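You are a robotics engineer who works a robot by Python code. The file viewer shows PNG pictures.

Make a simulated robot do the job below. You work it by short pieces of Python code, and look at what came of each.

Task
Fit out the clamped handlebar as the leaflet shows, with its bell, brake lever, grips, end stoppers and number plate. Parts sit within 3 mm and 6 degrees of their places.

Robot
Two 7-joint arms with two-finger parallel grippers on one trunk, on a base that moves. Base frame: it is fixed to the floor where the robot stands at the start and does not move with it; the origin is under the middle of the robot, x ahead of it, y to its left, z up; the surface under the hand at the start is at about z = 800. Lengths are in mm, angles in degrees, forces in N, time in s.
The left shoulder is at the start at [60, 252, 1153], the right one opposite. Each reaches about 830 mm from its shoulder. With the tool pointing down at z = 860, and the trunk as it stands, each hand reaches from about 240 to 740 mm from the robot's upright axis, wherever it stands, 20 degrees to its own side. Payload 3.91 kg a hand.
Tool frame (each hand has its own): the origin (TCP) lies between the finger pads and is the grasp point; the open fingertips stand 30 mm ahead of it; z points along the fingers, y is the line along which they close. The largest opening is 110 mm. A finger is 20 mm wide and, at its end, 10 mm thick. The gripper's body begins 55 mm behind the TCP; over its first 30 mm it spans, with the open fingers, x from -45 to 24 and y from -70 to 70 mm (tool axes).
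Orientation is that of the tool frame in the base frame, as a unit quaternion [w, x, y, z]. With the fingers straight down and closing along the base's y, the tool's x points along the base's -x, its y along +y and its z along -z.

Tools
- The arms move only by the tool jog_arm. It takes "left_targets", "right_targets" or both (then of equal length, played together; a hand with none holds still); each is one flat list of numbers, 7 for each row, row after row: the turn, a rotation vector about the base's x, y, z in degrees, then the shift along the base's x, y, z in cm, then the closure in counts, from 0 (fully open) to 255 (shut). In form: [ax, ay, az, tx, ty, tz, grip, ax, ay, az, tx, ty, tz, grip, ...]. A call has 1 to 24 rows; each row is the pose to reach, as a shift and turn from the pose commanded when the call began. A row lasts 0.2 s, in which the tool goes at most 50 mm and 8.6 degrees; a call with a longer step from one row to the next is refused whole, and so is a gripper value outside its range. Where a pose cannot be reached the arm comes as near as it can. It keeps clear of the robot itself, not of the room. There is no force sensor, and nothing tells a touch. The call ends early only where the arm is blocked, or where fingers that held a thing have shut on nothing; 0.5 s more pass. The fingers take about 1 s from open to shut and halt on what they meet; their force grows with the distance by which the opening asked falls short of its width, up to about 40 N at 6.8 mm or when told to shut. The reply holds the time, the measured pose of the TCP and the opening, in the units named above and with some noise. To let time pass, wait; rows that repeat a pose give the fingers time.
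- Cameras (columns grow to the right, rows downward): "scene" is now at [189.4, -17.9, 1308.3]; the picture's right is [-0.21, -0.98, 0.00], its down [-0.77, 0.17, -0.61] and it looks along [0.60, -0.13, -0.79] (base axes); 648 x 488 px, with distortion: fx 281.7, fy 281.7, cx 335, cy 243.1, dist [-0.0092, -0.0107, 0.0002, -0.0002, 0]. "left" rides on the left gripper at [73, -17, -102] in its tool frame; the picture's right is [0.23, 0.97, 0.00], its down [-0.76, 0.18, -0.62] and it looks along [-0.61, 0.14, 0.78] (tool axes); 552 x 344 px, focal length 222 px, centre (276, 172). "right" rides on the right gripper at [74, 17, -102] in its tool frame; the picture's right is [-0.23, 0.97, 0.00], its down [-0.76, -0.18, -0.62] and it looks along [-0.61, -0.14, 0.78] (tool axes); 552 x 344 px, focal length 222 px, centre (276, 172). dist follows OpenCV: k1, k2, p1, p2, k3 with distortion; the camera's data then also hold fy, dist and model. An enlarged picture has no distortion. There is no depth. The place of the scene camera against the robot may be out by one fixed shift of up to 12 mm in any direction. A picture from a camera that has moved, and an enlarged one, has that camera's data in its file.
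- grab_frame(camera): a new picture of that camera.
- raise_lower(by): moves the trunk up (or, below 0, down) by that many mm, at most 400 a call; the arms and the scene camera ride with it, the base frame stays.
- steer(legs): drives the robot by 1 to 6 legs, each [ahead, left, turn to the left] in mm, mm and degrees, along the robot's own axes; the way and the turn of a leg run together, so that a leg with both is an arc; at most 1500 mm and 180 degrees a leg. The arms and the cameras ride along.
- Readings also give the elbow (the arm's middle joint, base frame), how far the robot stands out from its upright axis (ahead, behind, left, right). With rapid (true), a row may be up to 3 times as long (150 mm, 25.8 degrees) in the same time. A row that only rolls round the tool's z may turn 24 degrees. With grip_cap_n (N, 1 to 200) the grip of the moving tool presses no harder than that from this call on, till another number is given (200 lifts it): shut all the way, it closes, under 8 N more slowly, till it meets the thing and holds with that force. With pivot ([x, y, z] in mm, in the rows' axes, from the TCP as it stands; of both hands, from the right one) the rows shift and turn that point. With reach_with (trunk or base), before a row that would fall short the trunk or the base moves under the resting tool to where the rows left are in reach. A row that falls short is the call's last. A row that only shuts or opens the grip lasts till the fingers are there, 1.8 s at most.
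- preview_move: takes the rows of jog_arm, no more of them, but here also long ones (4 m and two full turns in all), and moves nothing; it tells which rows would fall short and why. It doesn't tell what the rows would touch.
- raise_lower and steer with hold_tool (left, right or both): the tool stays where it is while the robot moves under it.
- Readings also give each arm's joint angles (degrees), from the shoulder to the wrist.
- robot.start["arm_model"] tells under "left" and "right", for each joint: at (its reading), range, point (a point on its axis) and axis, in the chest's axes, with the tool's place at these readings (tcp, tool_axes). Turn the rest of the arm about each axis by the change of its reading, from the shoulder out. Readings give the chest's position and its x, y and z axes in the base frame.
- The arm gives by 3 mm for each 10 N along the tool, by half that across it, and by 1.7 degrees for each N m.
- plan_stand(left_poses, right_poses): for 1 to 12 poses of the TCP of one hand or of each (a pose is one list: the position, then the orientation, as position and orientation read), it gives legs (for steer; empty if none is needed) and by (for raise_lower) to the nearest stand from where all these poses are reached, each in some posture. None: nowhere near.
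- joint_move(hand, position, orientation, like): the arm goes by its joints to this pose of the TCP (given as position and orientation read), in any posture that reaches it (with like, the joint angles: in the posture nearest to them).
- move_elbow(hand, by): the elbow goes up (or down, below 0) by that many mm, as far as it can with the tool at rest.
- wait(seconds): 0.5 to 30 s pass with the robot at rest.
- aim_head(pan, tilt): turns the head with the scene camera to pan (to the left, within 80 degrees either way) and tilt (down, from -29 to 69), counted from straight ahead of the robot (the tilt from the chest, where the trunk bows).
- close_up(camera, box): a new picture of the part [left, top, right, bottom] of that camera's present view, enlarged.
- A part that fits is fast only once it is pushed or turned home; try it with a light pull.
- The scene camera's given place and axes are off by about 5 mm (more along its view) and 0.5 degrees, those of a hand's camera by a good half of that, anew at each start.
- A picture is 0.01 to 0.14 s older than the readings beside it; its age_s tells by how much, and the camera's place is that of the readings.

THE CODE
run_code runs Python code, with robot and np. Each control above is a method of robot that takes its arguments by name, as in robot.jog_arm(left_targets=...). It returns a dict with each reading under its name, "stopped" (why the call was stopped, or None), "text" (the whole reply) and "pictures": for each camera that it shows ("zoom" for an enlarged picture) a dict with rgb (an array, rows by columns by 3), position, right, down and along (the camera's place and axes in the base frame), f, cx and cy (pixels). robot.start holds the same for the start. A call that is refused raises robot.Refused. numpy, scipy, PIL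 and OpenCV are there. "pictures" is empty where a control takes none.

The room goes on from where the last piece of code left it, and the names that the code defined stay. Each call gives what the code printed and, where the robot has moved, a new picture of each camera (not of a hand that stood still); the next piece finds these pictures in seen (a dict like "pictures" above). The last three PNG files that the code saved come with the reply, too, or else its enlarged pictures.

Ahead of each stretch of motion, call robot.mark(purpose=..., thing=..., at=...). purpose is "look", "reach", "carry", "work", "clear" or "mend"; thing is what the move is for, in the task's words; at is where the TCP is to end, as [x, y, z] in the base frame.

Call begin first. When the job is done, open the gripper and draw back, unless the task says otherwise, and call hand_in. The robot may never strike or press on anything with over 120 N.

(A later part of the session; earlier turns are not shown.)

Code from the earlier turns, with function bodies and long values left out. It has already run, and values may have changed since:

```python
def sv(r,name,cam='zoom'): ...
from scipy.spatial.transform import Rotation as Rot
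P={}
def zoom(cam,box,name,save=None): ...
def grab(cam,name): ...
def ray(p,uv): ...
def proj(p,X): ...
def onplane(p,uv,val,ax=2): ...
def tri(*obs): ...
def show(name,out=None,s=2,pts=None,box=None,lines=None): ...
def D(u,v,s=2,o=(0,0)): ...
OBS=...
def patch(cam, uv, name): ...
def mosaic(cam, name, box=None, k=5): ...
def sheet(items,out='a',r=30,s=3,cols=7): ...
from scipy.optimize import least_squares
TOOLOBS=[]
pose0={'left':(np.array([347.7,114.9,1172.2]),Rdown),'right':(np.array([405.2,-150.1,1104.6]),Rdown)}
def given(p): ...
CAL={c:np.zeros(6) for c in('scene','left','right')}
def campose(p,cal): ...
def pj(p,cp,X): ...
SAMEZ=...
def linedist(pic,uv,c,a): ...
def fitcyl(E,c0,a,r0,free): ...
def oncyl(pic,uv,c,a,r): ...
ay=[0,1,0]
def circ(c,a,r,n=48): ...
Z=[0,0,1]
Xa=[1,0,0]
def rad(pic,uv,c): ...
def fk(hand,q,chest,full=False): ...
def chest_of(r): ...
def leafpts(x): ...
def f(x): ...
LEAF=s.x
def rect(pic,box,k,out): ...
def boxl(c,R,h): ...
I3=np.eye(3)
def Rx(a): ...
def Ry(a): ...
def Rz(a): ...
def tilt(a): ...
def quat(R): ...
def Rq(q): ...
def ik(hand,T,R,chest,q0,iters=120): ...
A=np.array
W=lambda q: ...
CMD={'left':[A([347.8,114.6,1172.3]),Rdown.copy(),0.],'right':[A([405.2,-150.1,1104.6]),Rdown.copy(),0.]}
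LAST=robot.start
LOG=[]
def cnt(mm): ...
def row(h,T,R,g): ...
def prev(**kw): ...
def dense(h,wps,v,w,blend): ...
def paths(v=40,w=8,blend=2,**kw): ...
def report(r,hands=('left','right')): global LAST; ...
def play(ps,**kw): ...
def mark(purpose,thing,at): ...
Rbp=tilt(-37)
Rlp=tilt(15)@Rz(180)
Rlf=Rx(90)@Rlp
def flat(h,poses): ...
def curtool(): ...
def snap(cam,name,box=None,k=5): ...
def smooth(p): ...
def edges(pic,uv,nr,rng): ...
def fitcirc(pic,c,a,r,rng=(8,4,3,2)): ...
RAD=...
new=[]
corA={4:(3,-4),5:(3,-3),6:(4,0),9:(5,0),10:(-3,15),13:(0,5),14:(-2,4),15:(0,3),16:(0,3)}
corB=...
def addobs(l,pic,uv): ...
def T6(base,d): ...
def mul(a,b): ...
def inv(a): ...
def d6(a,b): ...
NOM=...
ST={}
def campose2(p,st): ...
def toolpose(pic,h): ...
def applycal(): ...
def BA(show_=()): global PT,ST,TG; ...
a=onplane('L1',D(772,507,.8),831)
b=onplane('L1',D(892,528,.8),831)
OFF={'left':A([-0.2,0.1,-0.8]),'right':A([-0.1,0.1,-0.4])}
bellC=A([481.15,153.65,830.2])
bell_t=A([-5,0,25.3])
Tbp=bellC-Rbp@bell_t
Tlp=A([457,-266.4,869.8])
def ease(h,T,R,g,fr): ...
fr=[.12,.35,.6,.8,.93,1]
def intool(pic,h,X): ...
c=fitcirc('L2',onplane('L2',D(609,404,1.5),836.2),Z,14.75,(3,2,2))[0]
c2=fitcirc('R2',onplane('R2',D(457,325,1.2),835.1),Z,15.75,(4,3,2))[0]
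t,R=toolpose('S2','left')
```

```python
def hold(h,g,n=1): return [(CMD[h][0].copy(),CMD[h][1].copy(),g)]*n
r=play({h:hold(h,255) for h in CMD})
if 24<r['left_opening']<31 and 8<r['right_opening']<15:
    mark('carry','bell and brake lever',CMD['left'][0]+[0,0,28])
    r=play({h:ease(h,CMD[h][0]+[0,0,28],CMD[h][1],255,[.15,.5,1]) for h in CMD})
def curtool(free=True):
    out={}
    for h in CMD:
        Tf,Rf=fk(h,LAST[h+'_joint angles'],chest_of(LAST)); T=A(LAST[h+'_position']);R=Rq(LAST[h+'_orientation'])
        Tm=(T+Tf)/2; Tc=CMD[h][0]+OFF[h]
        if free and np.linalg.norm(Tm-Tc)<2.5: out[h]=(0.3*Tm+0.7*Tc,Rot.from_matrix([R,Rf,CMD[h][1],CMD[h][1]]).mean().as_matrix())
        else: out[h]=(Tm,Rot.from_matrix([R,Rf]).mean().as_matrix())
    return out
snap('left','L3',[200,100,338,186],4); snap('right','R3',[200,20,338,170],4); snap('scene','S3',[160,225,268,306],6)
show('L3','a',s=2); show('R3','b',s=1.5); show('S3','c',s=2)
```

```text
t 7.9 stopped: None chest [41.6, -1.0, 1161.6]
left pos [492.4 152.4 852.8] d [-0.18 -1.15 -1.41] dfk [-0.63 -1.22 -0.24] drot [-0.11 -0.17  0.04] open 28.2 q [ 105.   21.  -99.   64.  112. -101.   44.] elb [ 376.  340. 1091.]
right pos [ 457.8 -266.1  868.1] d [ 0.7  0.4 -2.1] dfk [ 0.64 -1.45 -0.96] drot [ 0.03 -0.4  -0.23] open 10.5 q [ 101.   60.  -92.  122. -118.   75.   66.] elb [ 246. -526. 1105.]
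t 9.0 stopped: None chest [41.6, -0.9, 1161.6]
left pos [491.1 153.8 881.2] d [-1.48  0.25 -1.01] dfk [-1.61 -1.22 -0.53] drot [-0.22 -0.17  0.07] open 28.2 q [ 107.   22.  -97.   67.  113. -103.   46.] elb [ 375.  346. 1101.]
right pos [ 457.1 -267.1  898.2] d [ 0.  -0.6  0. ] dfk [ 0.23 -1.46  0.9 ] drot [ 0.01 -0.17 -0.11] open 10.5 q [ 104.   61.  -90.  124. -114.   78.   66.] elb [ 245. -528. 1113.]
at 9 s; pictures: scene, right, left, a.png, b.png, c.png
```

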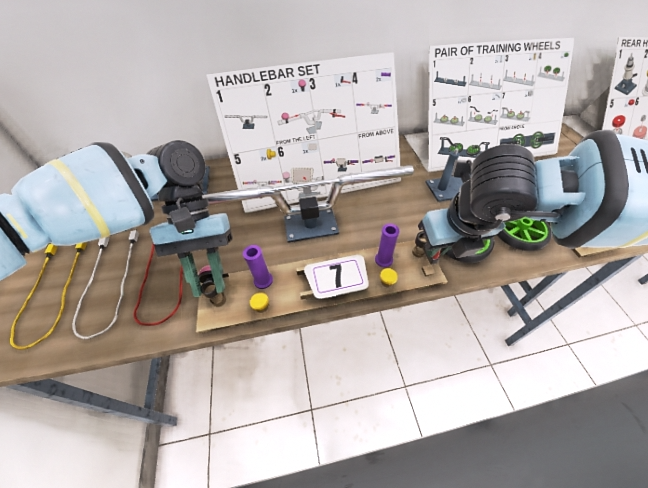

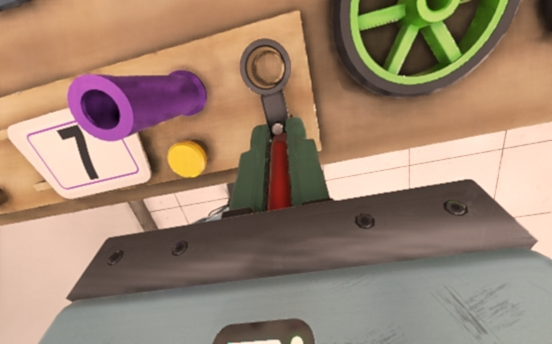

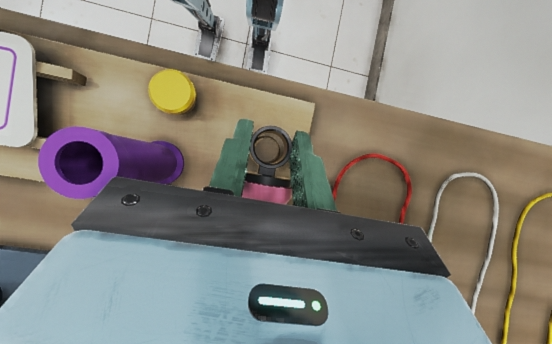

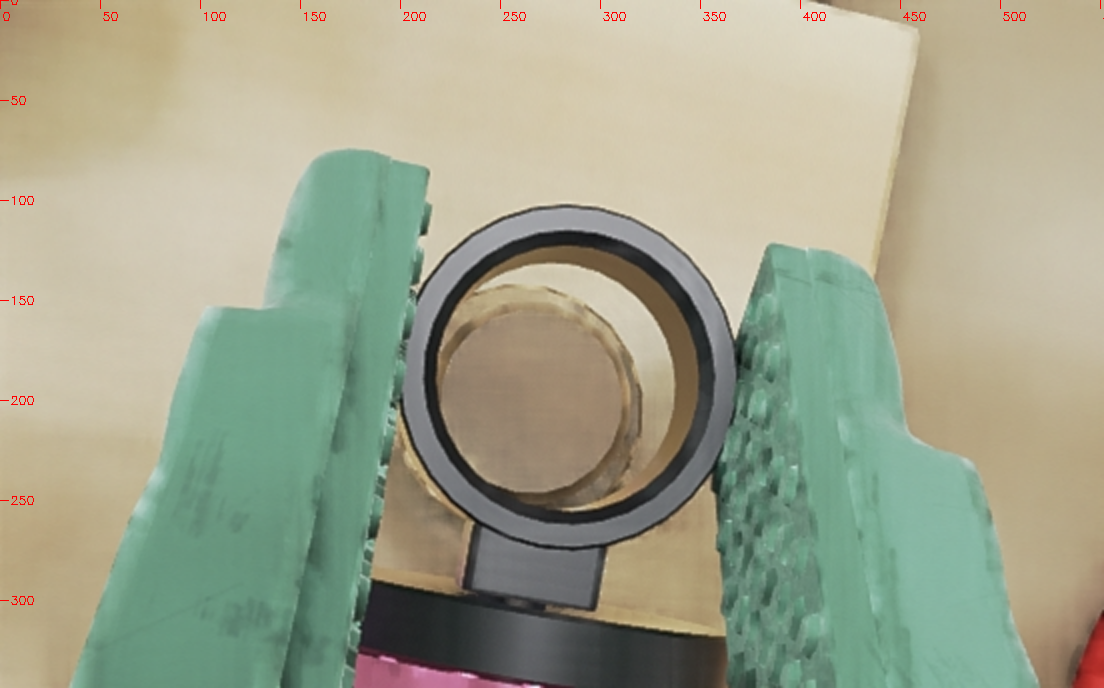

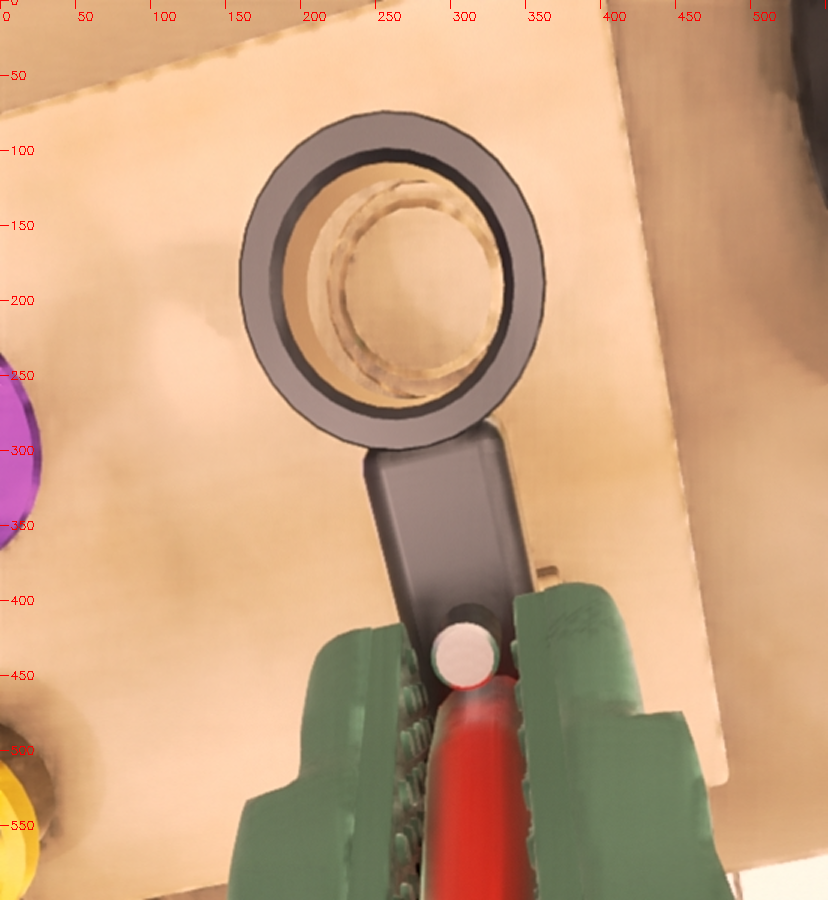

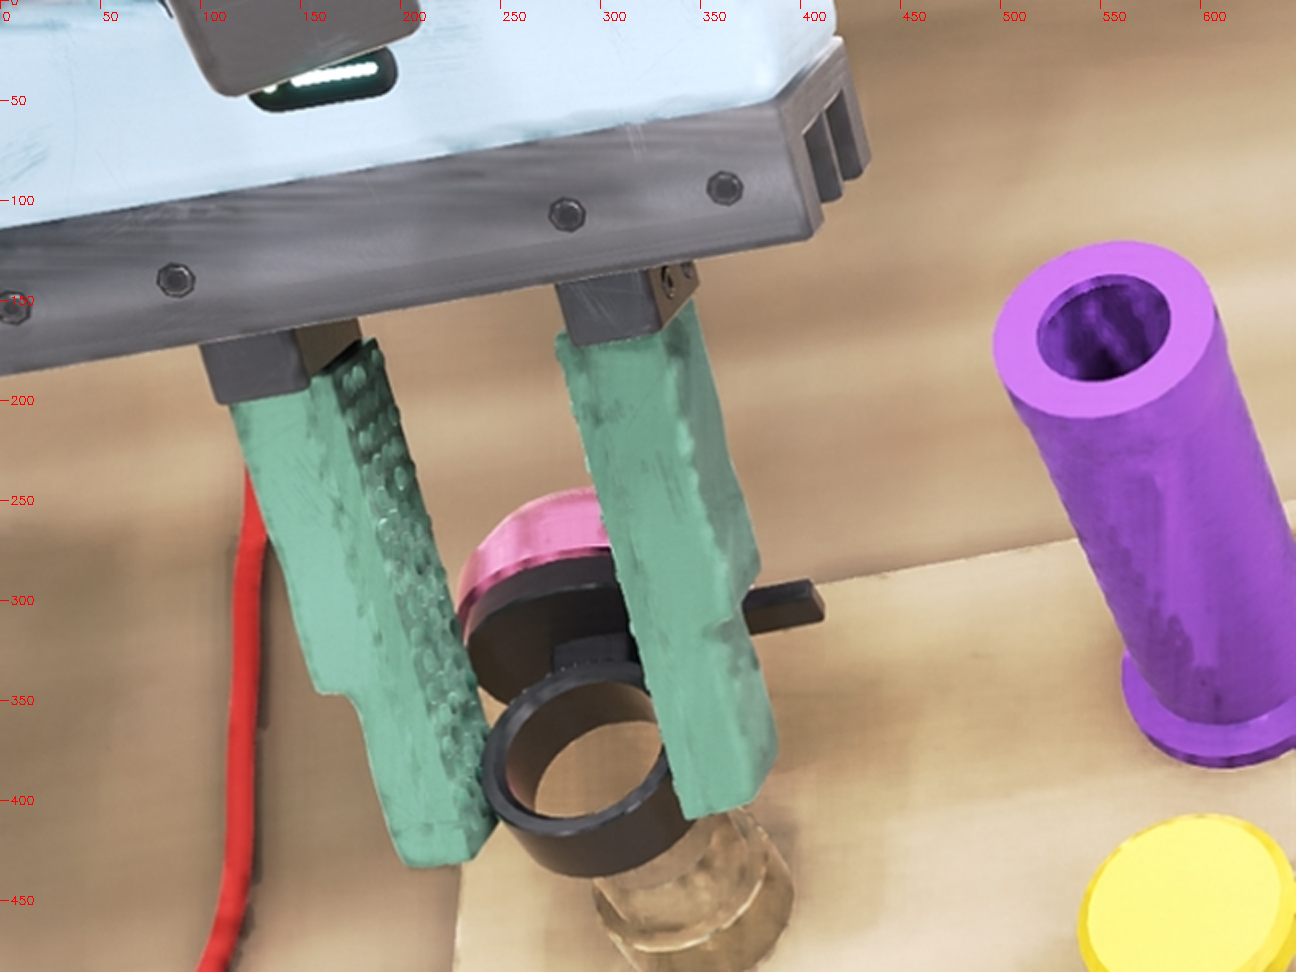

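```python
c=fitcirc('L3',onplane('L3',D(570,377),864),Z,14.75,(3,2,2))[0]; print(c,intool('L3','left',c-[0,0,6]))
c2=fitcirc('R3',onplane('R3',D(392,286,1.5),862),Z,15.75,(4,3,2))[0]; print(c2,intool('R3','right',c2),intool('R3','right',onplane('R3',D(465,655,1.5),874.1)))
def bell_lines(c,R): # c: outer face centre; R: rotation from the pose on the peg
    f=lambda q,a,r:circ(c+R@A(q,float),R@A(a,float),r)
    return [f([0,0,0],Z,14.75),f([0,0,-12],Z,14.75),f([0,0,-1],Z,11.3),f([0,0,-11],Z,11.3),f([20,0,-6],Xa,19.2),f([25.5,0,-6],Xa,19.2)]+boxl(c+R@[23,-25.5,-6],R,[2.2,6.5,3.5])
def lever_lines(c,R):
    f=lambda q,a,r:circ(c+R@A(q,float),R@A(a,float),r)
    return [f([0,0,0],Z,15.75),f([0,0,-18],Z,15.75),f([0,0,-1],Z,11.3),f([0,0,-17],Z,11.3),f([-35.3,0,11.5],Z,3.8)]+boxl(c+R@[-34,0,-9],R,[19,7.5,8])
show('L3','a',s=2,lines=bell_lines(c,I3)); show('R3','b',s=1.5,lines=lever_lines(c2,I3)); show('S3','c',s=4,box=(200,220,440,470),lines=bell_lines(c,I3))
```

```text
[481.48 153.35 863.96] [-5.7  -0.08 25.06]
[ 505.71 -266.6   862.52] [37.71 -0.19 46.98] [ 6.03 -0.01 26.44]
at 9 s; pictures: a.png, b.png, c.png
```

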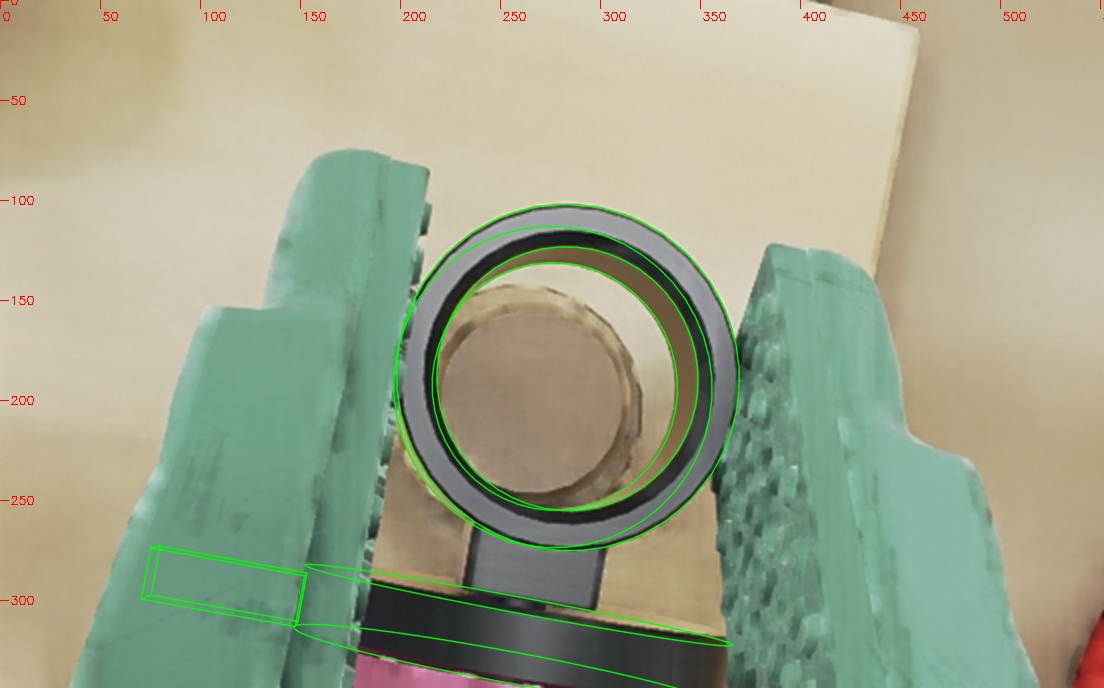

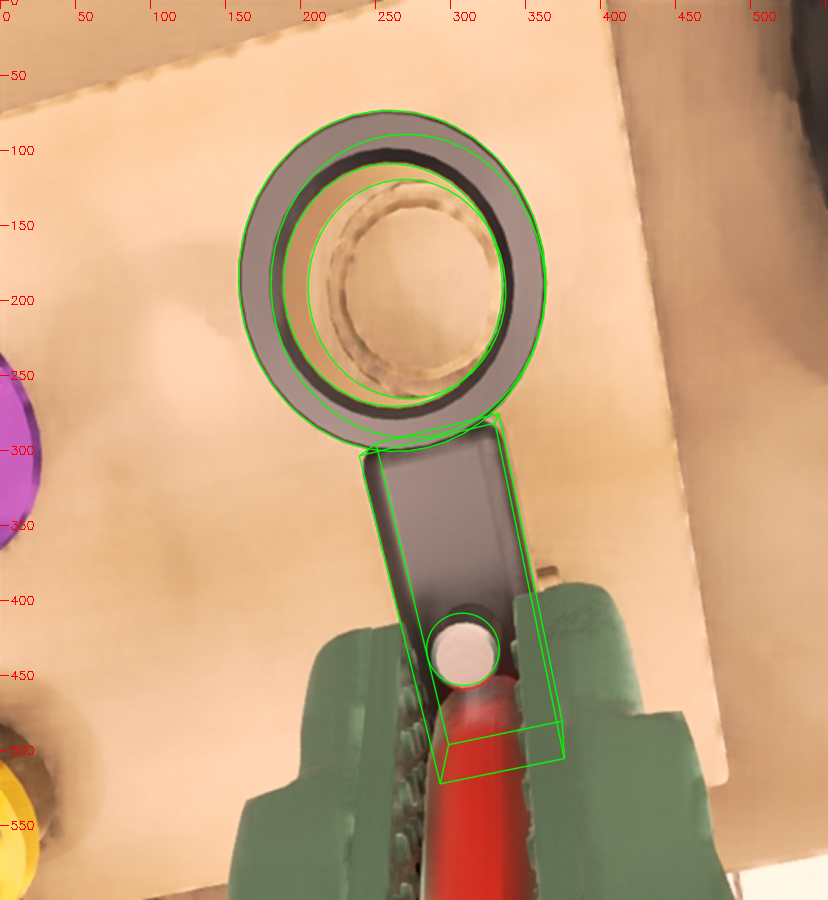

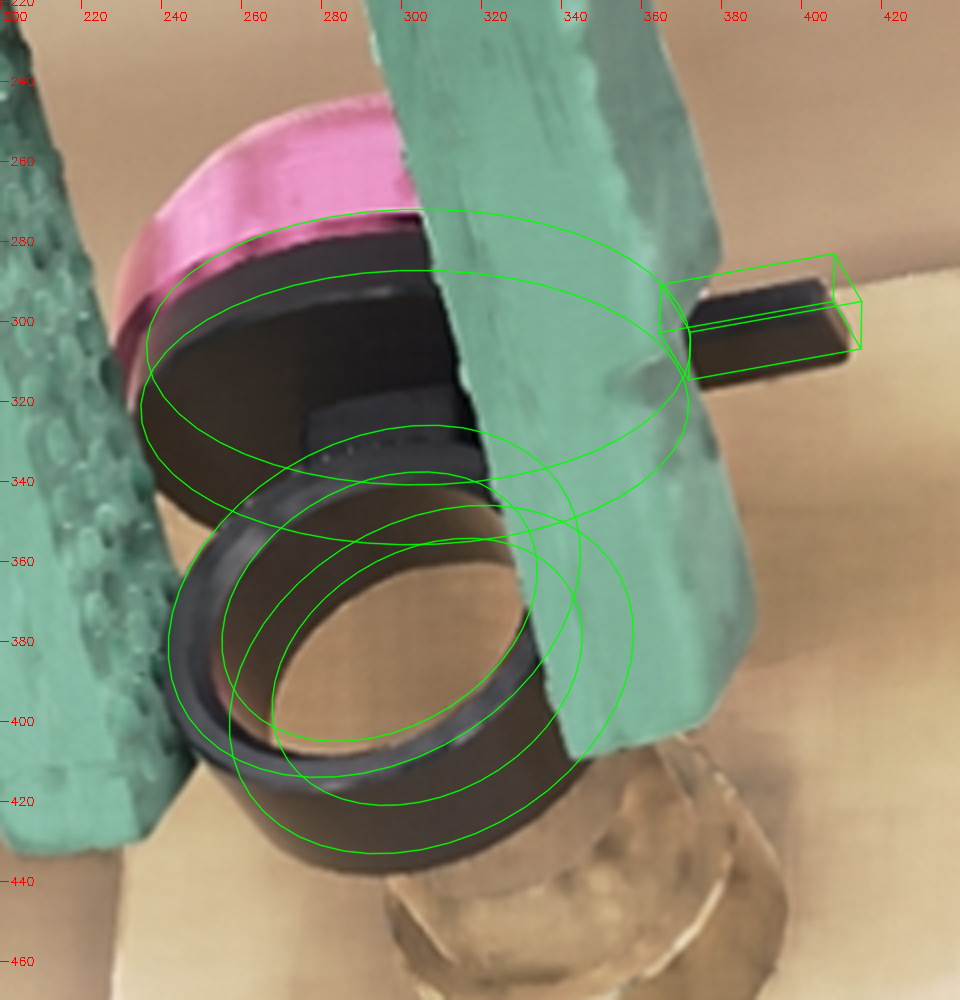

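```python
def cyl_edges(pic,c,a,r,ss,rng=5):
    p=P[pic]; a=A(a,float); o=p['position']; w=o-c; w=w-a*(w@a); L=np.linalg.norm(w); w/=L; n=np.cross(a,w); out=[]
    for sg in(1,-1):
        X=c+r*(r/L*w+sg*np.sqrt(1-(r/L)**2)*n)+A(ss)[:,None]*a; uv=proj(pic,X); tg=proj(pic,X+a)-uv; nr=np.c_[tg[:,1],-tg[:,0]]; nr/=np.linalg.norm(nr,axis=1)[:,None]
        e,g=edges(pic,uv,nr,rng); out+=[(pic,tuple(u),sg,s,gg) for u,s,gg in zip(e,ss,g)]
    return out
BAR=A([641.1,-51.4,925.3])
ss=np.r_[np.arange(-222,-105,12),np.arange(106,225,12)]
Es=cyl_edges('S1',BAR,ay,11,ss)
dd=A([linedist(e[0],e[1],BAR,A(ay,float)) for e in Es]).reshape(2,-1); print(np.c_[ss,dd.sum(0)/2,abs(dd[0]-dd[1])/2].T)
def gridbox(lo,hi,st=6):
    g=np.stack(np.meshgrid(*[np.linspace(a,b,max(2,int((b-a)/st)+1)) for a,b in zip(lo,hi)]),-1).reshape(-1,3)
    return g[np.any((g==A(lo))|(g==A(hi)),axis=1)]
def handpts(h,op):
    cam=A([80,-18,-112]) if h=='left' else A([80,18,-112])
    d={'fing':np.vstack([gridbox([-10,op/2,5],[10,op/2+10,30],3),gridbox([-10,-op/2-10,5],[10,-op/2,30],3),gridbox([-10,op/2,-55],[10,op/2+16,5],4),gridbox([-10,-op/2-16,-55],[10,-op/2,5],4)]),
    'body':np.vstack([gridbox([-24,-60,-105],[24,60,-55]),gridbox([-45,-60,-115],[-24,60,-55])]),'cam':gridbox(cam-22,cam+22),
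    'wrist':np.vstack([circ([0,0,z],Z,37 if z>-160 else 50,24) for z in range(-230,-100,10)])}
    return d
def sd_cyl(X,a,b,r):
    a=A(a,float);b=A(b,float);L=np.linalg.norm(b-a);u=(b-a)/L; t=(X-a)@u; dr=np.linalg.norm(X-a-t[:,None]*u,axis=1)-r; dz=np.abs(t-L/2)-L/2
    return np.hypot(np.maximum(dr,0),np.maximum(dz,0))+np.minimum(np.maximum(dr,dz),0)
def sd_box(X,lo,hi):
    q=np.abs(X-(A(lo)+hi)/2)-(A(hi)-lo)/2; return np.linalg.norm(np.maximum(q,0),axis=1)+np.minimum(q.max(1),0)
def sd_leaf(X):
    o,u,v,_=leafpts(LEAF); n=np.cross(v,u); return sd_box((X-o)@A([u,v,n]).T,[0,0,0],[421,301,10])
OB={'table':lambda X:sd_box(X,[409,-2000,770],[1100,640,801]),'board':lambda X:sd_box(X,[420,-300,800],[542,197,811]),
'bar':lambda X:sd_cyl(X,BAR-[0,227,0],BAR+[0,227,0],11),'clamp':lambda X:sd_box(X,[620,-130,800],[662,27,893]),
'gripL':lambda X:sd_cyl(X,[508,67,810],[508,67,906],17),'gripR':lambda X:sd_cyl(X,[504.5,-187,810],[504.5,-187,906],17),
'stopL':lambda X:sd_cyl(X,[451,73.6,810],[451,73.6,835],17),'stopR':lambda X:sd_cyl(X,[451,-176.5,810],[451,-176.5,835],17),
'pegs':lambda X:np.minimum(sd_cyl(X,[481,153.7,810],[481,153.7,835],10),sd_cyl(X,[505.5,-266,810],[505.5,-266,832],10)),
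'plate':lambda X:sd_box(X,[436,-140,810],[517,-14,828]),
'post':lambda X:sd_cyl(X,[692,-416,800],[692,-416,935],12),'wheel1':lambda X:np.minimum(sd_cyl(X,[511,-371,800],[511,-371,830],63),sd_cyl(X,[511,-371,800],[511,-371,848],14)),
'wheel2':lambda X:np.minimum(sd_cyl(X,[511,-505,800],[511,-505,830],63),sd_cyl(X,[511,-505,800],[511,-505,848],14)),'screws':lambda X:sd_box(X,[420,-700,800],[630,-590,870]),
'lamps':lambda X:sd_box(X,[805,195,800],[930,560,920]),'leaf':sd_leaf,'wall':lambda X:640-X[:,1]}
def clearance(h,poses,part=None,op=None,lim=30,skip=()):
    best={}; seq=[tuple(CMD[h])]+list(poses)
    for i,(a,b) in enumerate(zip(seq[:-1],seq[1:])):
        rv=Rot.from_matrix(b[1]@a[1].T).as_rotvec()
        for s in(.33,.66,1):
            T=A(a[0])+s*(A(b[0])-a[0]); R=Rot.from_rotvec(s*rv).as_matrix()@a[1]
            H=handpts(h,op if op is not None else 110*(1-(a[2]+s*(b[2]-a[2]))/255))
            if part is not None: H['part']=part
            for k,X in H.items():
                W=X@R.T+T
                for n,f in OB.items():
                    if n in skip: continue
                    d=f(W).min()
                    if d<best.get((k,n),(lim,))[0]: best[(k,n)]=(round(float(d),1),i)
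    print(h,sorted([(v,k) for k,v in best.items()]))
bell_t=A([-5.7,-0.08,25.06]); lev_t=A([37.7,-0.2,47.0])+Rlp.T@[0,0,-9]
bell_pts=np.vstack([circ([0,0,z],Z,15,16) for z in(-6,6)]+[circ([x,0,0],Xa,r,16) for x,r in((20,20),(32,21),(45,10))]+[[[23,-32,0]]])@Rbp+bell_t
lev_pts=np.vstack([circ([0,0,z],Z,16,16) for z in(-9,9)]+[gridbox([-53,-8,-9],[-15,8,9])])@Rlp+lev_t
Rbf=Rz(-90)@Ry(-90)@Rz(-0.5)@Rbp
Tb0=BAR+[0,227+6+14,0]-Rbf@bell_t; Tl0=BAR-[0,227+9+14,0]-Rlf@lev_t
def slerp(R0,R1,s): return Rot.from_rotvec(s*Rot.from_matrix(R1@R0.T).as_rotvec()).as_matrix()@R0
ps=paths(w=7.5,left=[(A([545,215,925]),slerp(Rbp,Rbf,.45),255),(Tb0-OFF['left'],Rbf,255)],right=[(A([500,-320,935]),slerp(Rlp,Rlf,.45),255),(Tl0-OFF['right'],Rlf,255)])
print(Tb0,Tl0,len(ps['left']),prev(**ps))
clearance('left',ps['left'],bell_pts,28); clearance('right',ps['right'],lev_pts,11)
```

```text
[[-222.   -210.   -198.   -186.   -174.   -162.   -150.   -138.   -126.
  -114.    106.    118.    130.    142.    154.    166.    178.    190.
   202.    214.  ]
 [  -0.65   -0.48   -0.56   -0.69   -0.69   -0.52   -0.64   -0.64   -0.6
    -0.64   -0.61   -0.65   -0.69   -0.57   -0.61    0.57    0.19    0.19
     0.39   -0.36]
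 [  10.96   10.96   10.96   10.92   10.83   10.92   10.88   10.88   11.
    10.96   10.96   11.09   10.88   11.17   11.29    9.95   11.76   11.6
    11.55   11.2 ]]
[641.09 219.04 935.83] [ 592.52 -346.04  925.1 ] 19 every row is in reach
left [((2.0, 15), ('part', 'bar')), ((12.6, 0), ('part', 'pegs')), ((13.7, 18), ('fing', 'bar')), ((18.1, 0), ('fing', 'pegs')), ((25.3, 0), ('body', 'gripL')), ((27.3, 0), ('part', 'board'))]
right [((6.4, 15), ('part', 'bar')), ((13.6, 0), ('part', 'pegs')), ((19.5, 18), ('wrist', 'screws')), ((23.1, 18), ('body', 'wheel1')), ((29.6, 0), ('part', 'wheel1'))]
at 9 s; pictures: scene
```

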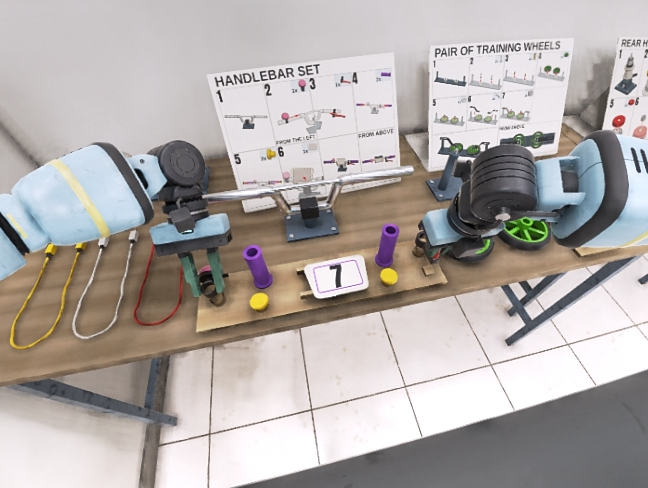

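```python
BAR=A([641.1,-51.4,924.5])
Tb0=BAR+[0,227+6+14,0]-Rbf@bell_t; Tl0=BAR-[0,227+9+14,0]-Rlf@lev_t
ps=paths(w=7.5,left=[(A([535,225,920]),slerp(Rbp,Rbf,.45),255),(A([622,248,938]),slerp(Rbp,Rbf,.87),255),(Tb0-OFF['left'],Rbf,255)],
 right=[(A([495,-325,930]),slerp(Rlp,Rlf,.45),255),(A([572,-362,930]),slerp(Rlp,Rlf,.87),255),(Tl0-OFF['right'],Rlf,255)])
print(len(ps['left']),prev(**ps))
clearance('left',ps['left'],bell_pts,28); clearance('right',ps['right'],lev_pts,11)
mark('carry','bell and brake lever',Tb0)
r=play(ps)
snap('left','L4',[200,100,338,186],5); snap('right','R4',[200,20,338,106],5); snap('scene','S4',[150,130,480,250],6)
show('L4','a',s=2); show('R4','b',s=2); show('S4','c',s=0.75)
```

```text
19 every row is in reach
left [((9.7, 18), ('part', 'bar')), ((12.5, 0), ('part', 'pegs')), ((13.7, 18), ('fing', 'bar')), ((18.0, 0), ('fing', 'pegs')), ((25.3, 0), ('body', 'gripL')), ((27.3, 0), ('part', 'board'))]
right [((13.6, 0), ('part', 'pegs')), ((14.6, 18), ('part', 'bar')), ((19.0, 18), ('wrist', 'screws')), ((22.5, 18), ('body', 'wheel1')), ((28.9, 2), ('part', 'wheel1'))]
t 13.3 stopped: None chest [41.5, -1.0, 1161.6]
left pos [639.6 218.  934.7] d [-1.69 -0.94 -1.13] dfk [-0.97 -1.29 -0.19] drot [0.27 0.17 0.07] open 28.2 q [ 95.  35. -66.  53. 122. -78. -82.] elb [ 336.  422. 1063.]
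right pos [ 591.8 -345.   924.3] d [-0.82  1.14 -0.4 ] dfk [-0.75 -0.7  -0.73] drot [ 0.04 -0.33 -0.29] open 10.5 q [ 78.  51. -64.  52. -12.  77. -18.] elb [ 250. -492. 1020.]
at 13 s; pictures: scene, right, left, a.png, b.png, c.png
```

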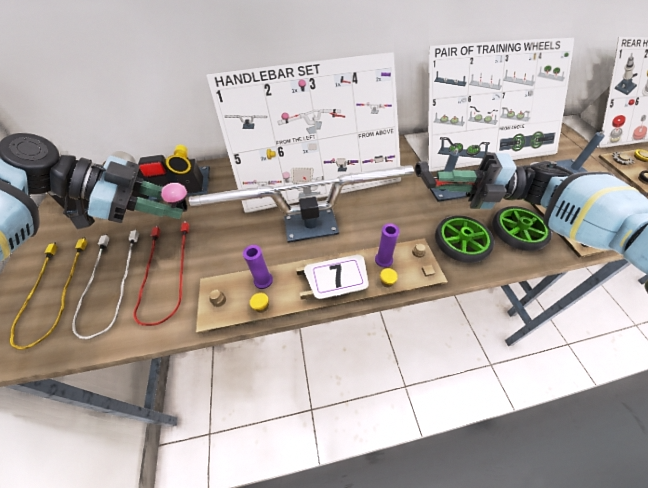

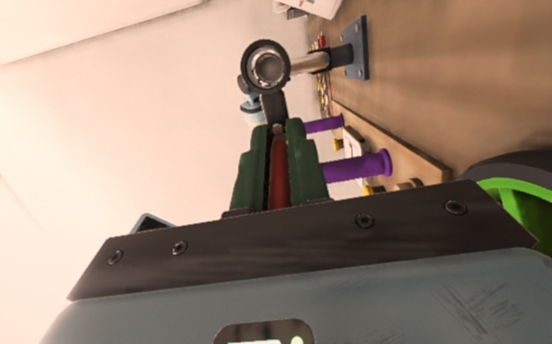

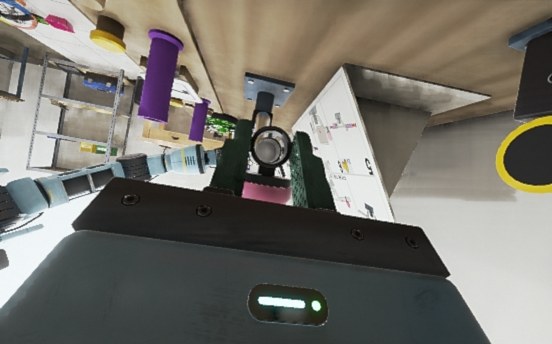

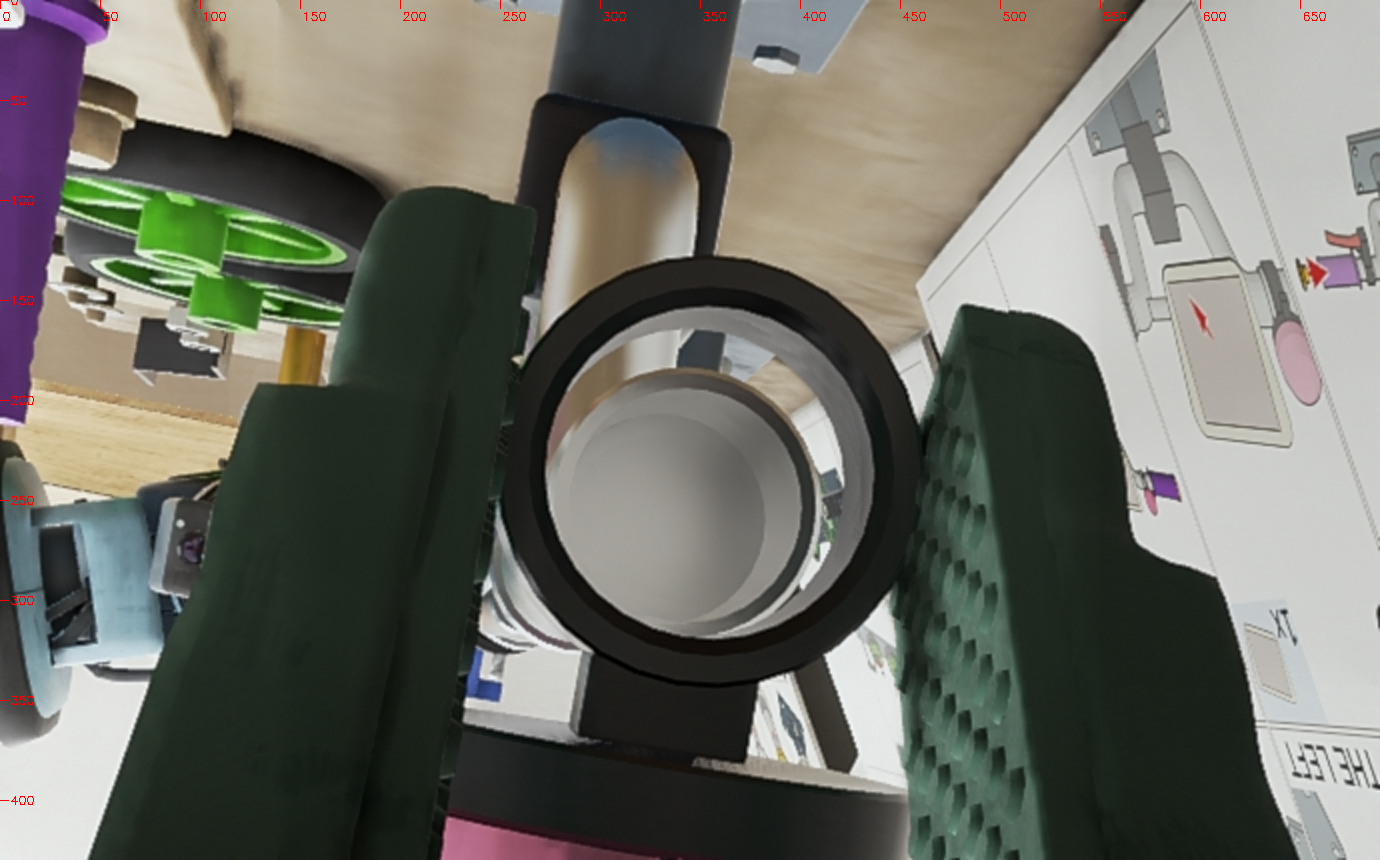

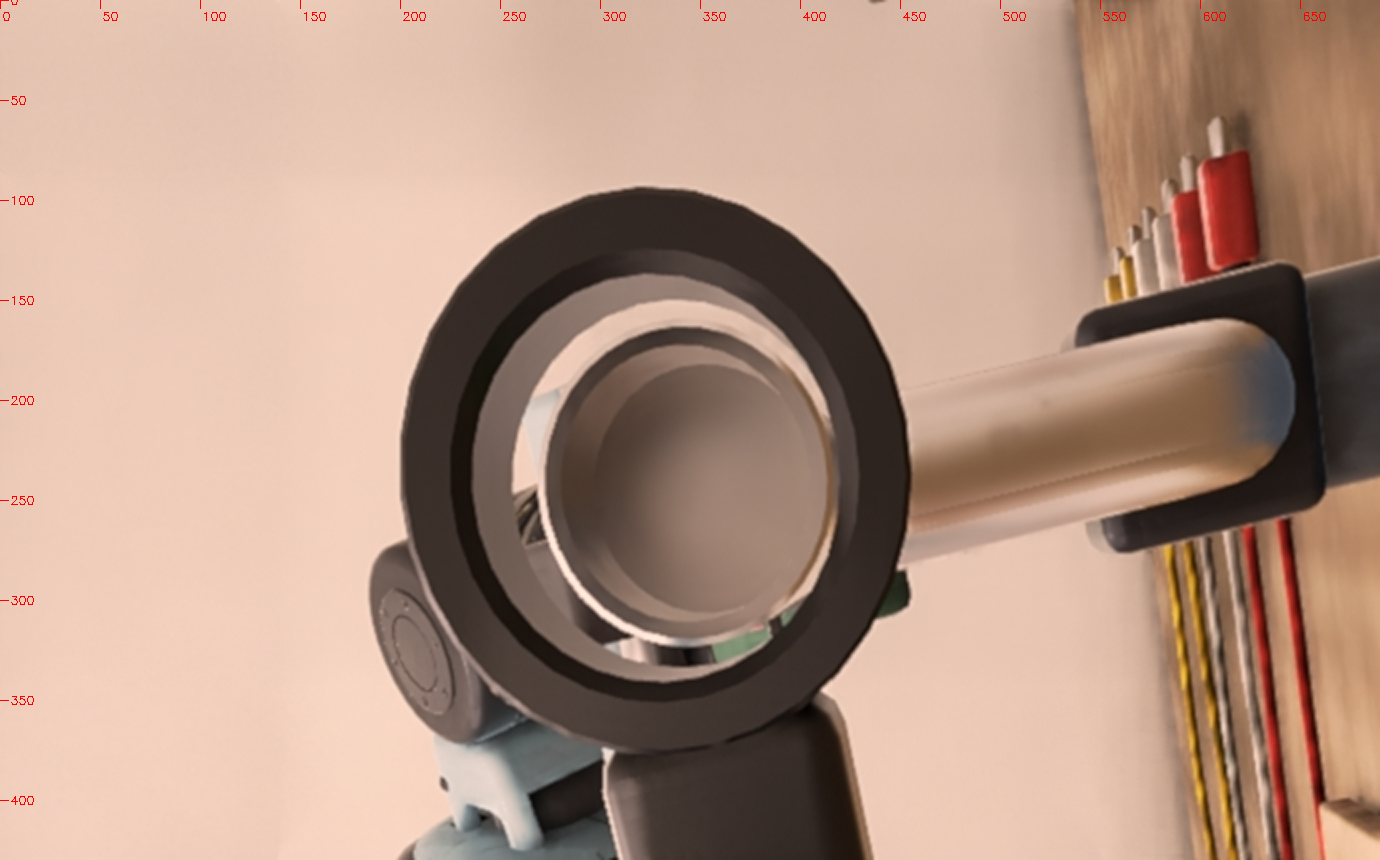

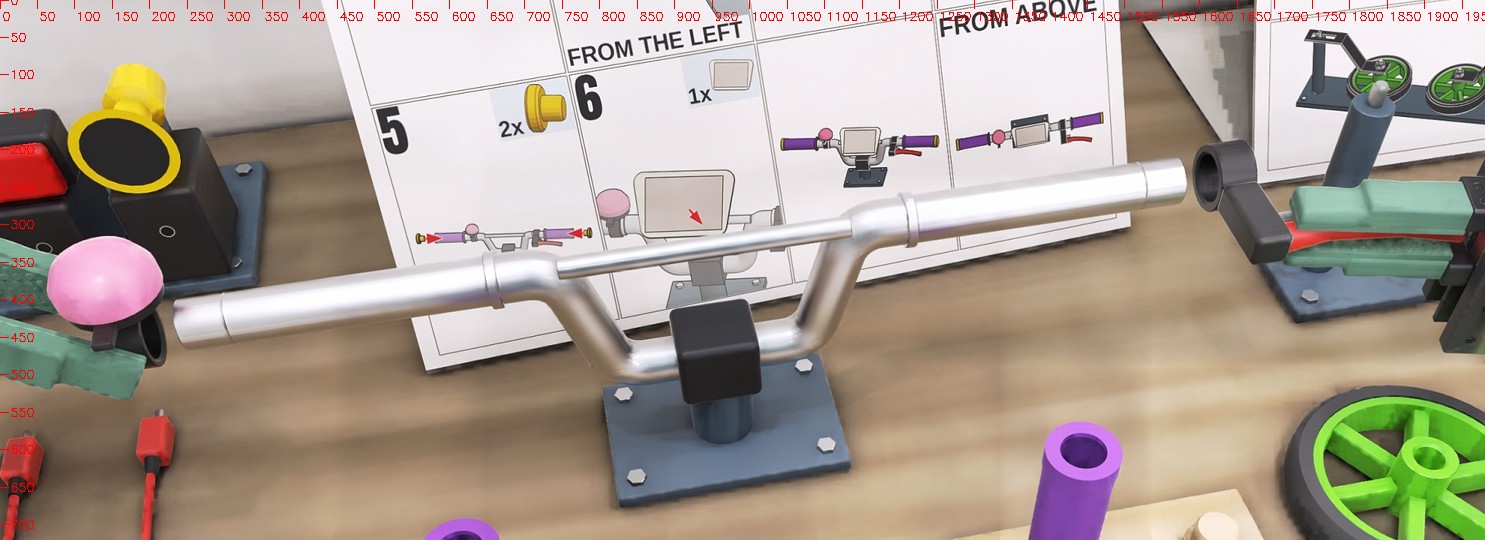

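```python
def fitcirc2(pic,c,a,r,rng=(6,4,3,2),fix=1):
    # centre in a fixed plane, radius free
    c=A(c,float); fr=[i for i in range(3) if i!=fix]
    def mk(x): cc=c.copy(); cc[fr]=x[:2]; return cc
    x=np.r_[c[fr],r]
    for R_ in rng:
        uv=proj(pic,circ(mk(x),a,x[2],72)); tg=np.gradient(uv,axis=0); nr=np.c_[tg[:,1],-tg[:,0]]; nr/=np.linalg.norm(nr,axis=1)[:,None]
        e,g=edges(pic,uv,nr,R_); w=np.clip(g/np.percentile(g,60),0,1)
        s=least_squares(lambda x:w*((proj(pic,circ(mk(x),a,x[2],72))-e)*nr).sum(1),x,loss='cauchy',f_scale=max(0.6,R_/4)); x=s.x
    return mk(x),x[2],float(np.median(np.abs(s.fun)))
def ptscirc(pic,pts,val,ax=1,s=2,o=(0,0)):
    X=A([onplane(pic,D(*u,s,o),val,ax) for u in pts]); fr=[i for i in range(3) if i!=ax]
    q=least_squares(lambda x:np.linalg.norm(X[:,fr]-x[:2],axis=1)-x[2],np.r_[X[:,fr].mean(0),10]); c=np.zeros(3); c[fr]=q.x[:2]; c[ax]=val; return c,q.x[2],q.fun
t,R=toolpose('L4','left'); cb=t+R@bell_t+[0,6,0]; print('bell pred',cb,'fit',fitcirc2('L4',cb,ay,14.75))
eL=ptscirc('L4',[(680,389),(770,427),(800,505),(780,585),(600,415),(565,465),(730,623)],175.6); print(eL, fitcirc2('L4',eL[0],ay,eL[1],(2,2)))
bL=ptscirc('L4',[(665,414),(765,517),(668,625),(569,515),(735,445)],160.6); print('bottom',bL)
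t,R=toolpose('R4','right'); cl=t+R@lev_t-[0,9,0]; print('lever pred',cl,'fit',fitcirc2('R4',cl,ay,15.75))
eR=ptscirc('R4',[(685,343),(562,480),(815,490),(690,621),(600,385),(780,388)],-278.4); print(eR, fitcirc2('R4',eR[0],ay,eR[1],(2,2)))
oR=ptscirc('R4',[(685,326),(546,480),(828,490),(690,637),(590,595)],-278.4); print(oR, fitcirc2('R4',oR[0],ay,oR[1],(2,2)))
pts=[PT[k] for k in('bNL','bNR','bFL','bFR')]
show('L4','a',s=2,lines=[circ(eL[0],ay,eL[1]),circ(eL[0]-[0,1,0],ay,11),circ(eL[0]-[0,130,0],ay,12.7)]+bell_lines(cb,Rz(-90)@Ry(-90)),pts=pts)
show('R4','b',s=2,lines=[circ(eR[0],ay,eR[1]),circ(eR[0]+[0,1,0],ay,11)]+lever_lines(cl,Rx(90)))
show('S4','c',s=3,box=(0,280,420,580),lines=[circ(eL[0]-[0,1,0],ay,11)]+bell_lines(cb,Rz(-90)@Ry(-90)))
```

```text
bell pred [640.78 201.26 924.49] fit (array([640.75, 201.26, 924.45]), np.float64(14.687611597619538), 0.12738135563655742)
(array([641.52, 175.6 , 925.57]), np.float64(9.83606675358654), array([-0.11,  0.12, -0.12,  0.13,  0.06, -0.  , -0.07])) (array([641.53, 175.6 , 925.28]), np.float64(9.688994563287071), 0.2694097905230316)
bottom (array([642.01, 160.6 , 925.35]), np.float64(8.814456418459203), array([ 0.31, -0.28,  0.28, -0.3 , -0.02]))
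lever pred [ 640.98 -310.46  924.58] fit (array([ 640.84, -310.46,  924.5 ]), np.float64(15.682183855690235), 0.2281266758584843)
(array([ 641.42, -278.4 ,  924.99]), np.float64(9.392327898324277), array([ 0.02,  0.09,  0.04, -0.05, -0.09, -0.01])) (array([ 641.47, -278.4 ,  925.25]), np.float64(9.353674100109345), 0.05853479887790257)
(array([ 641.45, -278.4 ,  925.16]), np.float64(10.530638236802629), array([-0.02, -0.01,  0.03, -0.06,  0.06])) (array([ 641.45, -278.4 ,  925.23]), np.float64(10.521320621342957), 0.11242893395887209)
at 13 s; pictures: a.png, b.png, c.png
```

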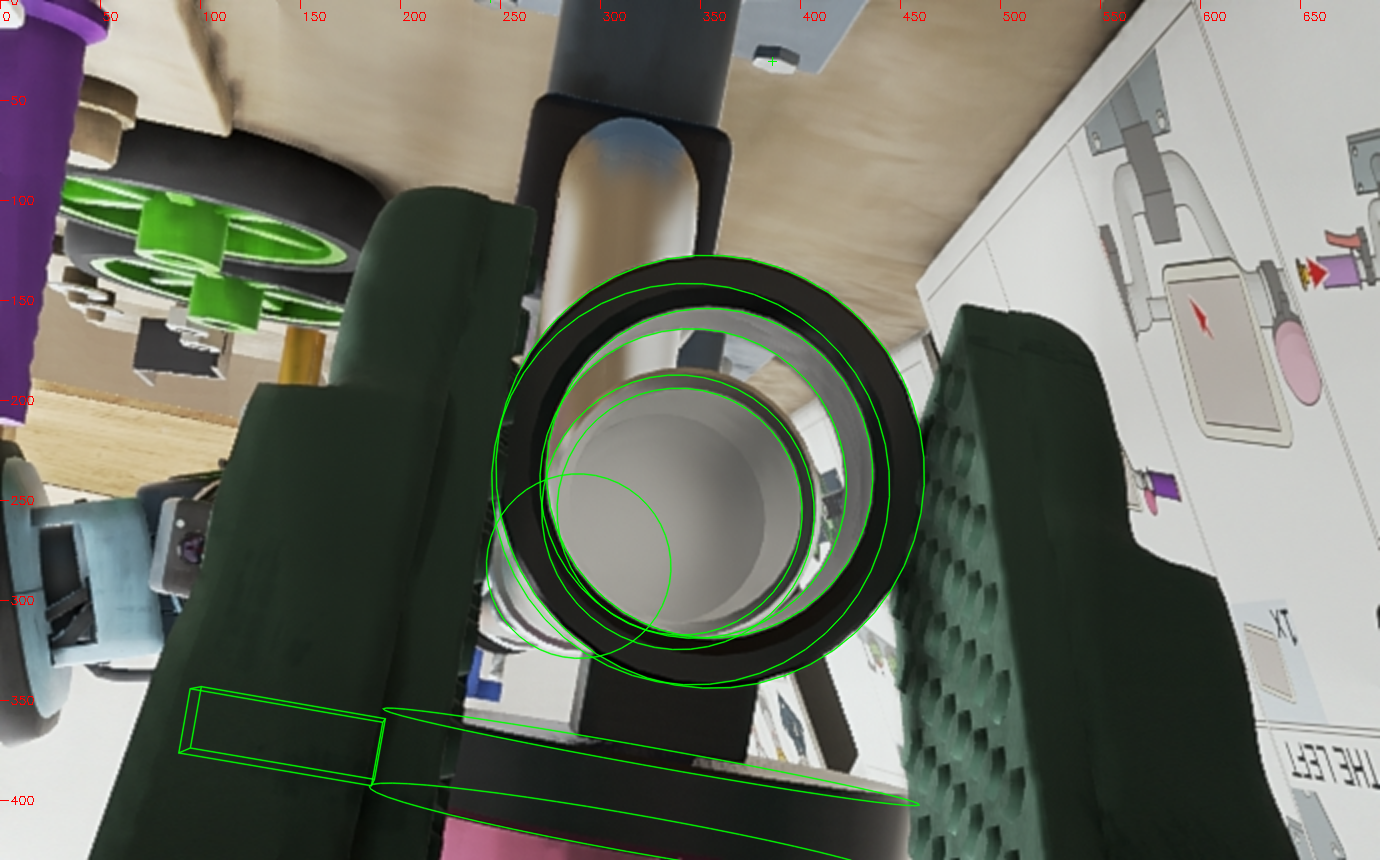

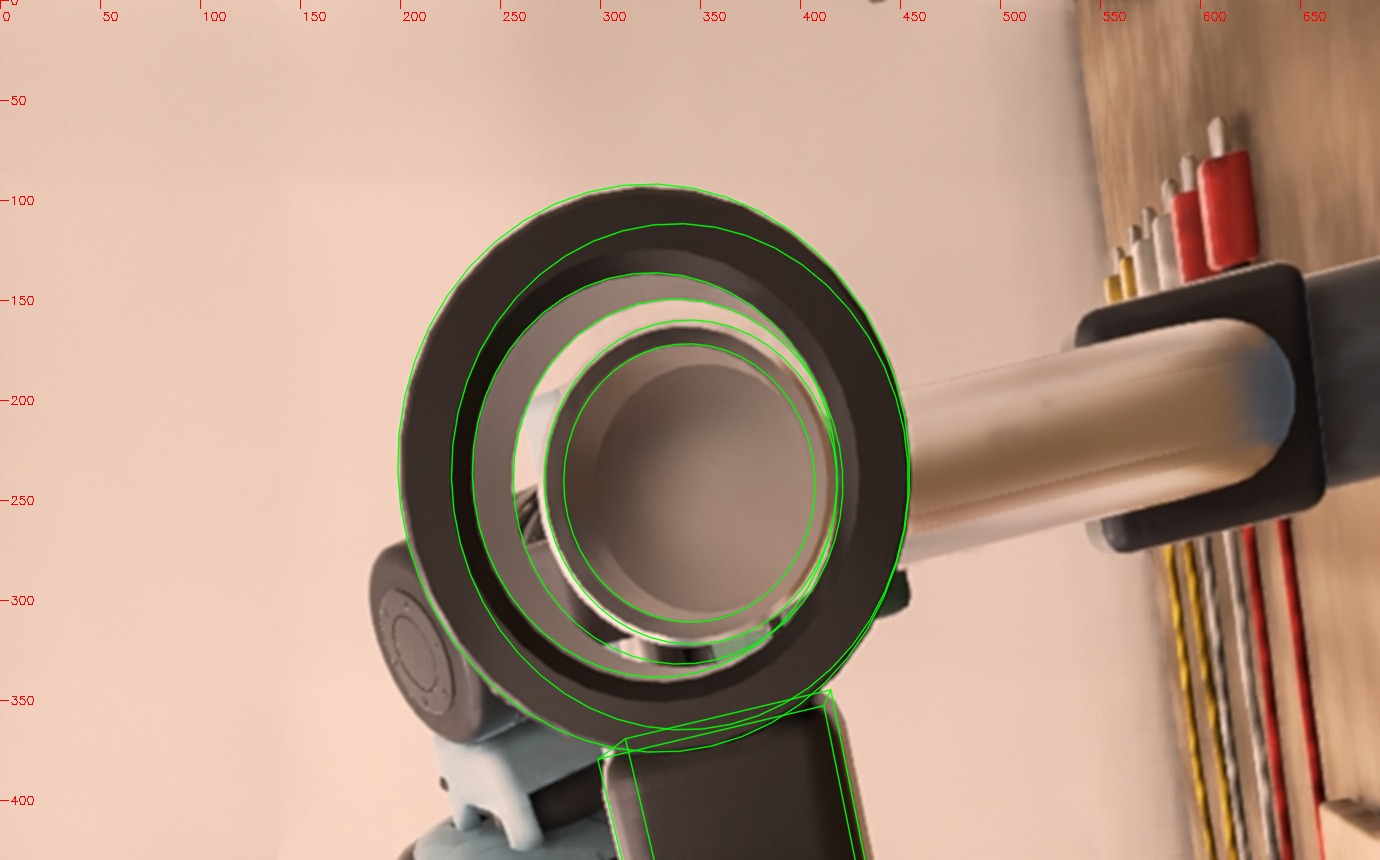

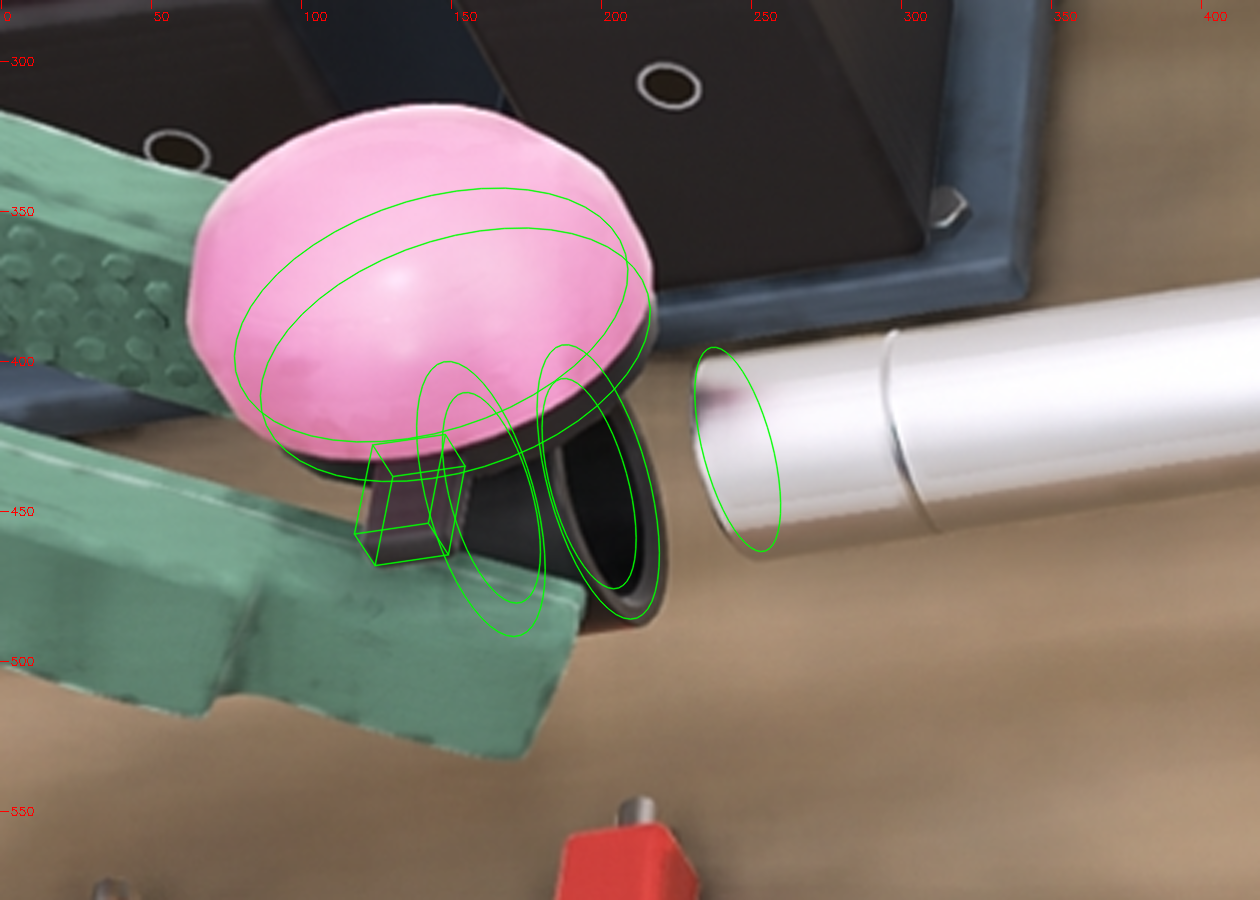

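```python
BAR=A([641.45,-51.4,925.05])
def dev(r,h):
    return (A(r[h+'_position'])+fk(h,r[h+'_joint angles'],chest_of(r))[0])/2-CMD[h][0]
T0=CMD['left'][0]+[0.7,0,0.6]
Thome=T0+[0,-143.6,0]
clearance('left',[(Thome-[0,3,0],Rbf,255)],None,28)
mark('carry','bell',Thome)
r=play({'left':[(T0-[0,d,0],Rbf,255) for d in(4,9,13,16,19,22)]})
if not r['stopped'] and abs(dev(r,'left')[1])<2:
    r=play({'left':[(T0-[0,d,0],Rbf,255) for d in(27,35,46,58,70,82,94,106,117,126,132,136)]})
snap('left','L5',[200,100,338,186],5); snap('scene','S5',[170,130,300,228],5)
show('L5','a',s=2); show('S5','c',s=2)
```

```text
left [((2.4, 0), ('fing', 'bar')), ((8.0, 0), ('cam', 'bar')), ((14.3, 0), ('body', 'bar'))]
t 15.1 stopped: None chest [41.6, -1.0, 1161.6]
left pos [640.8 196.3 935. ] d [-1.19 -0.64 -1.43] dfk [-0.57 -0.51  0.36] drot [-0.09  0.25  0.22] open 28.2 q [ 95.  33. -66.  54. 121. -76. -80.] elb [ 340.  411. 1063.]
t 17.7 stopped: None chest [41.6, -1.1, 1161.8]
left pos [641.7  81.5 935.3] d [-0.29 -1.44 -1.13] dfk [-1.07 -1.42 -0.68] drot [-0.17  0.32  0.18] open 28.2 q [ 96.  24. -70.  58. 118. -66. -71.] elb [ 362.  364. 1061.]
at 18 s; pictures: scene, left, a.png, c.png
```

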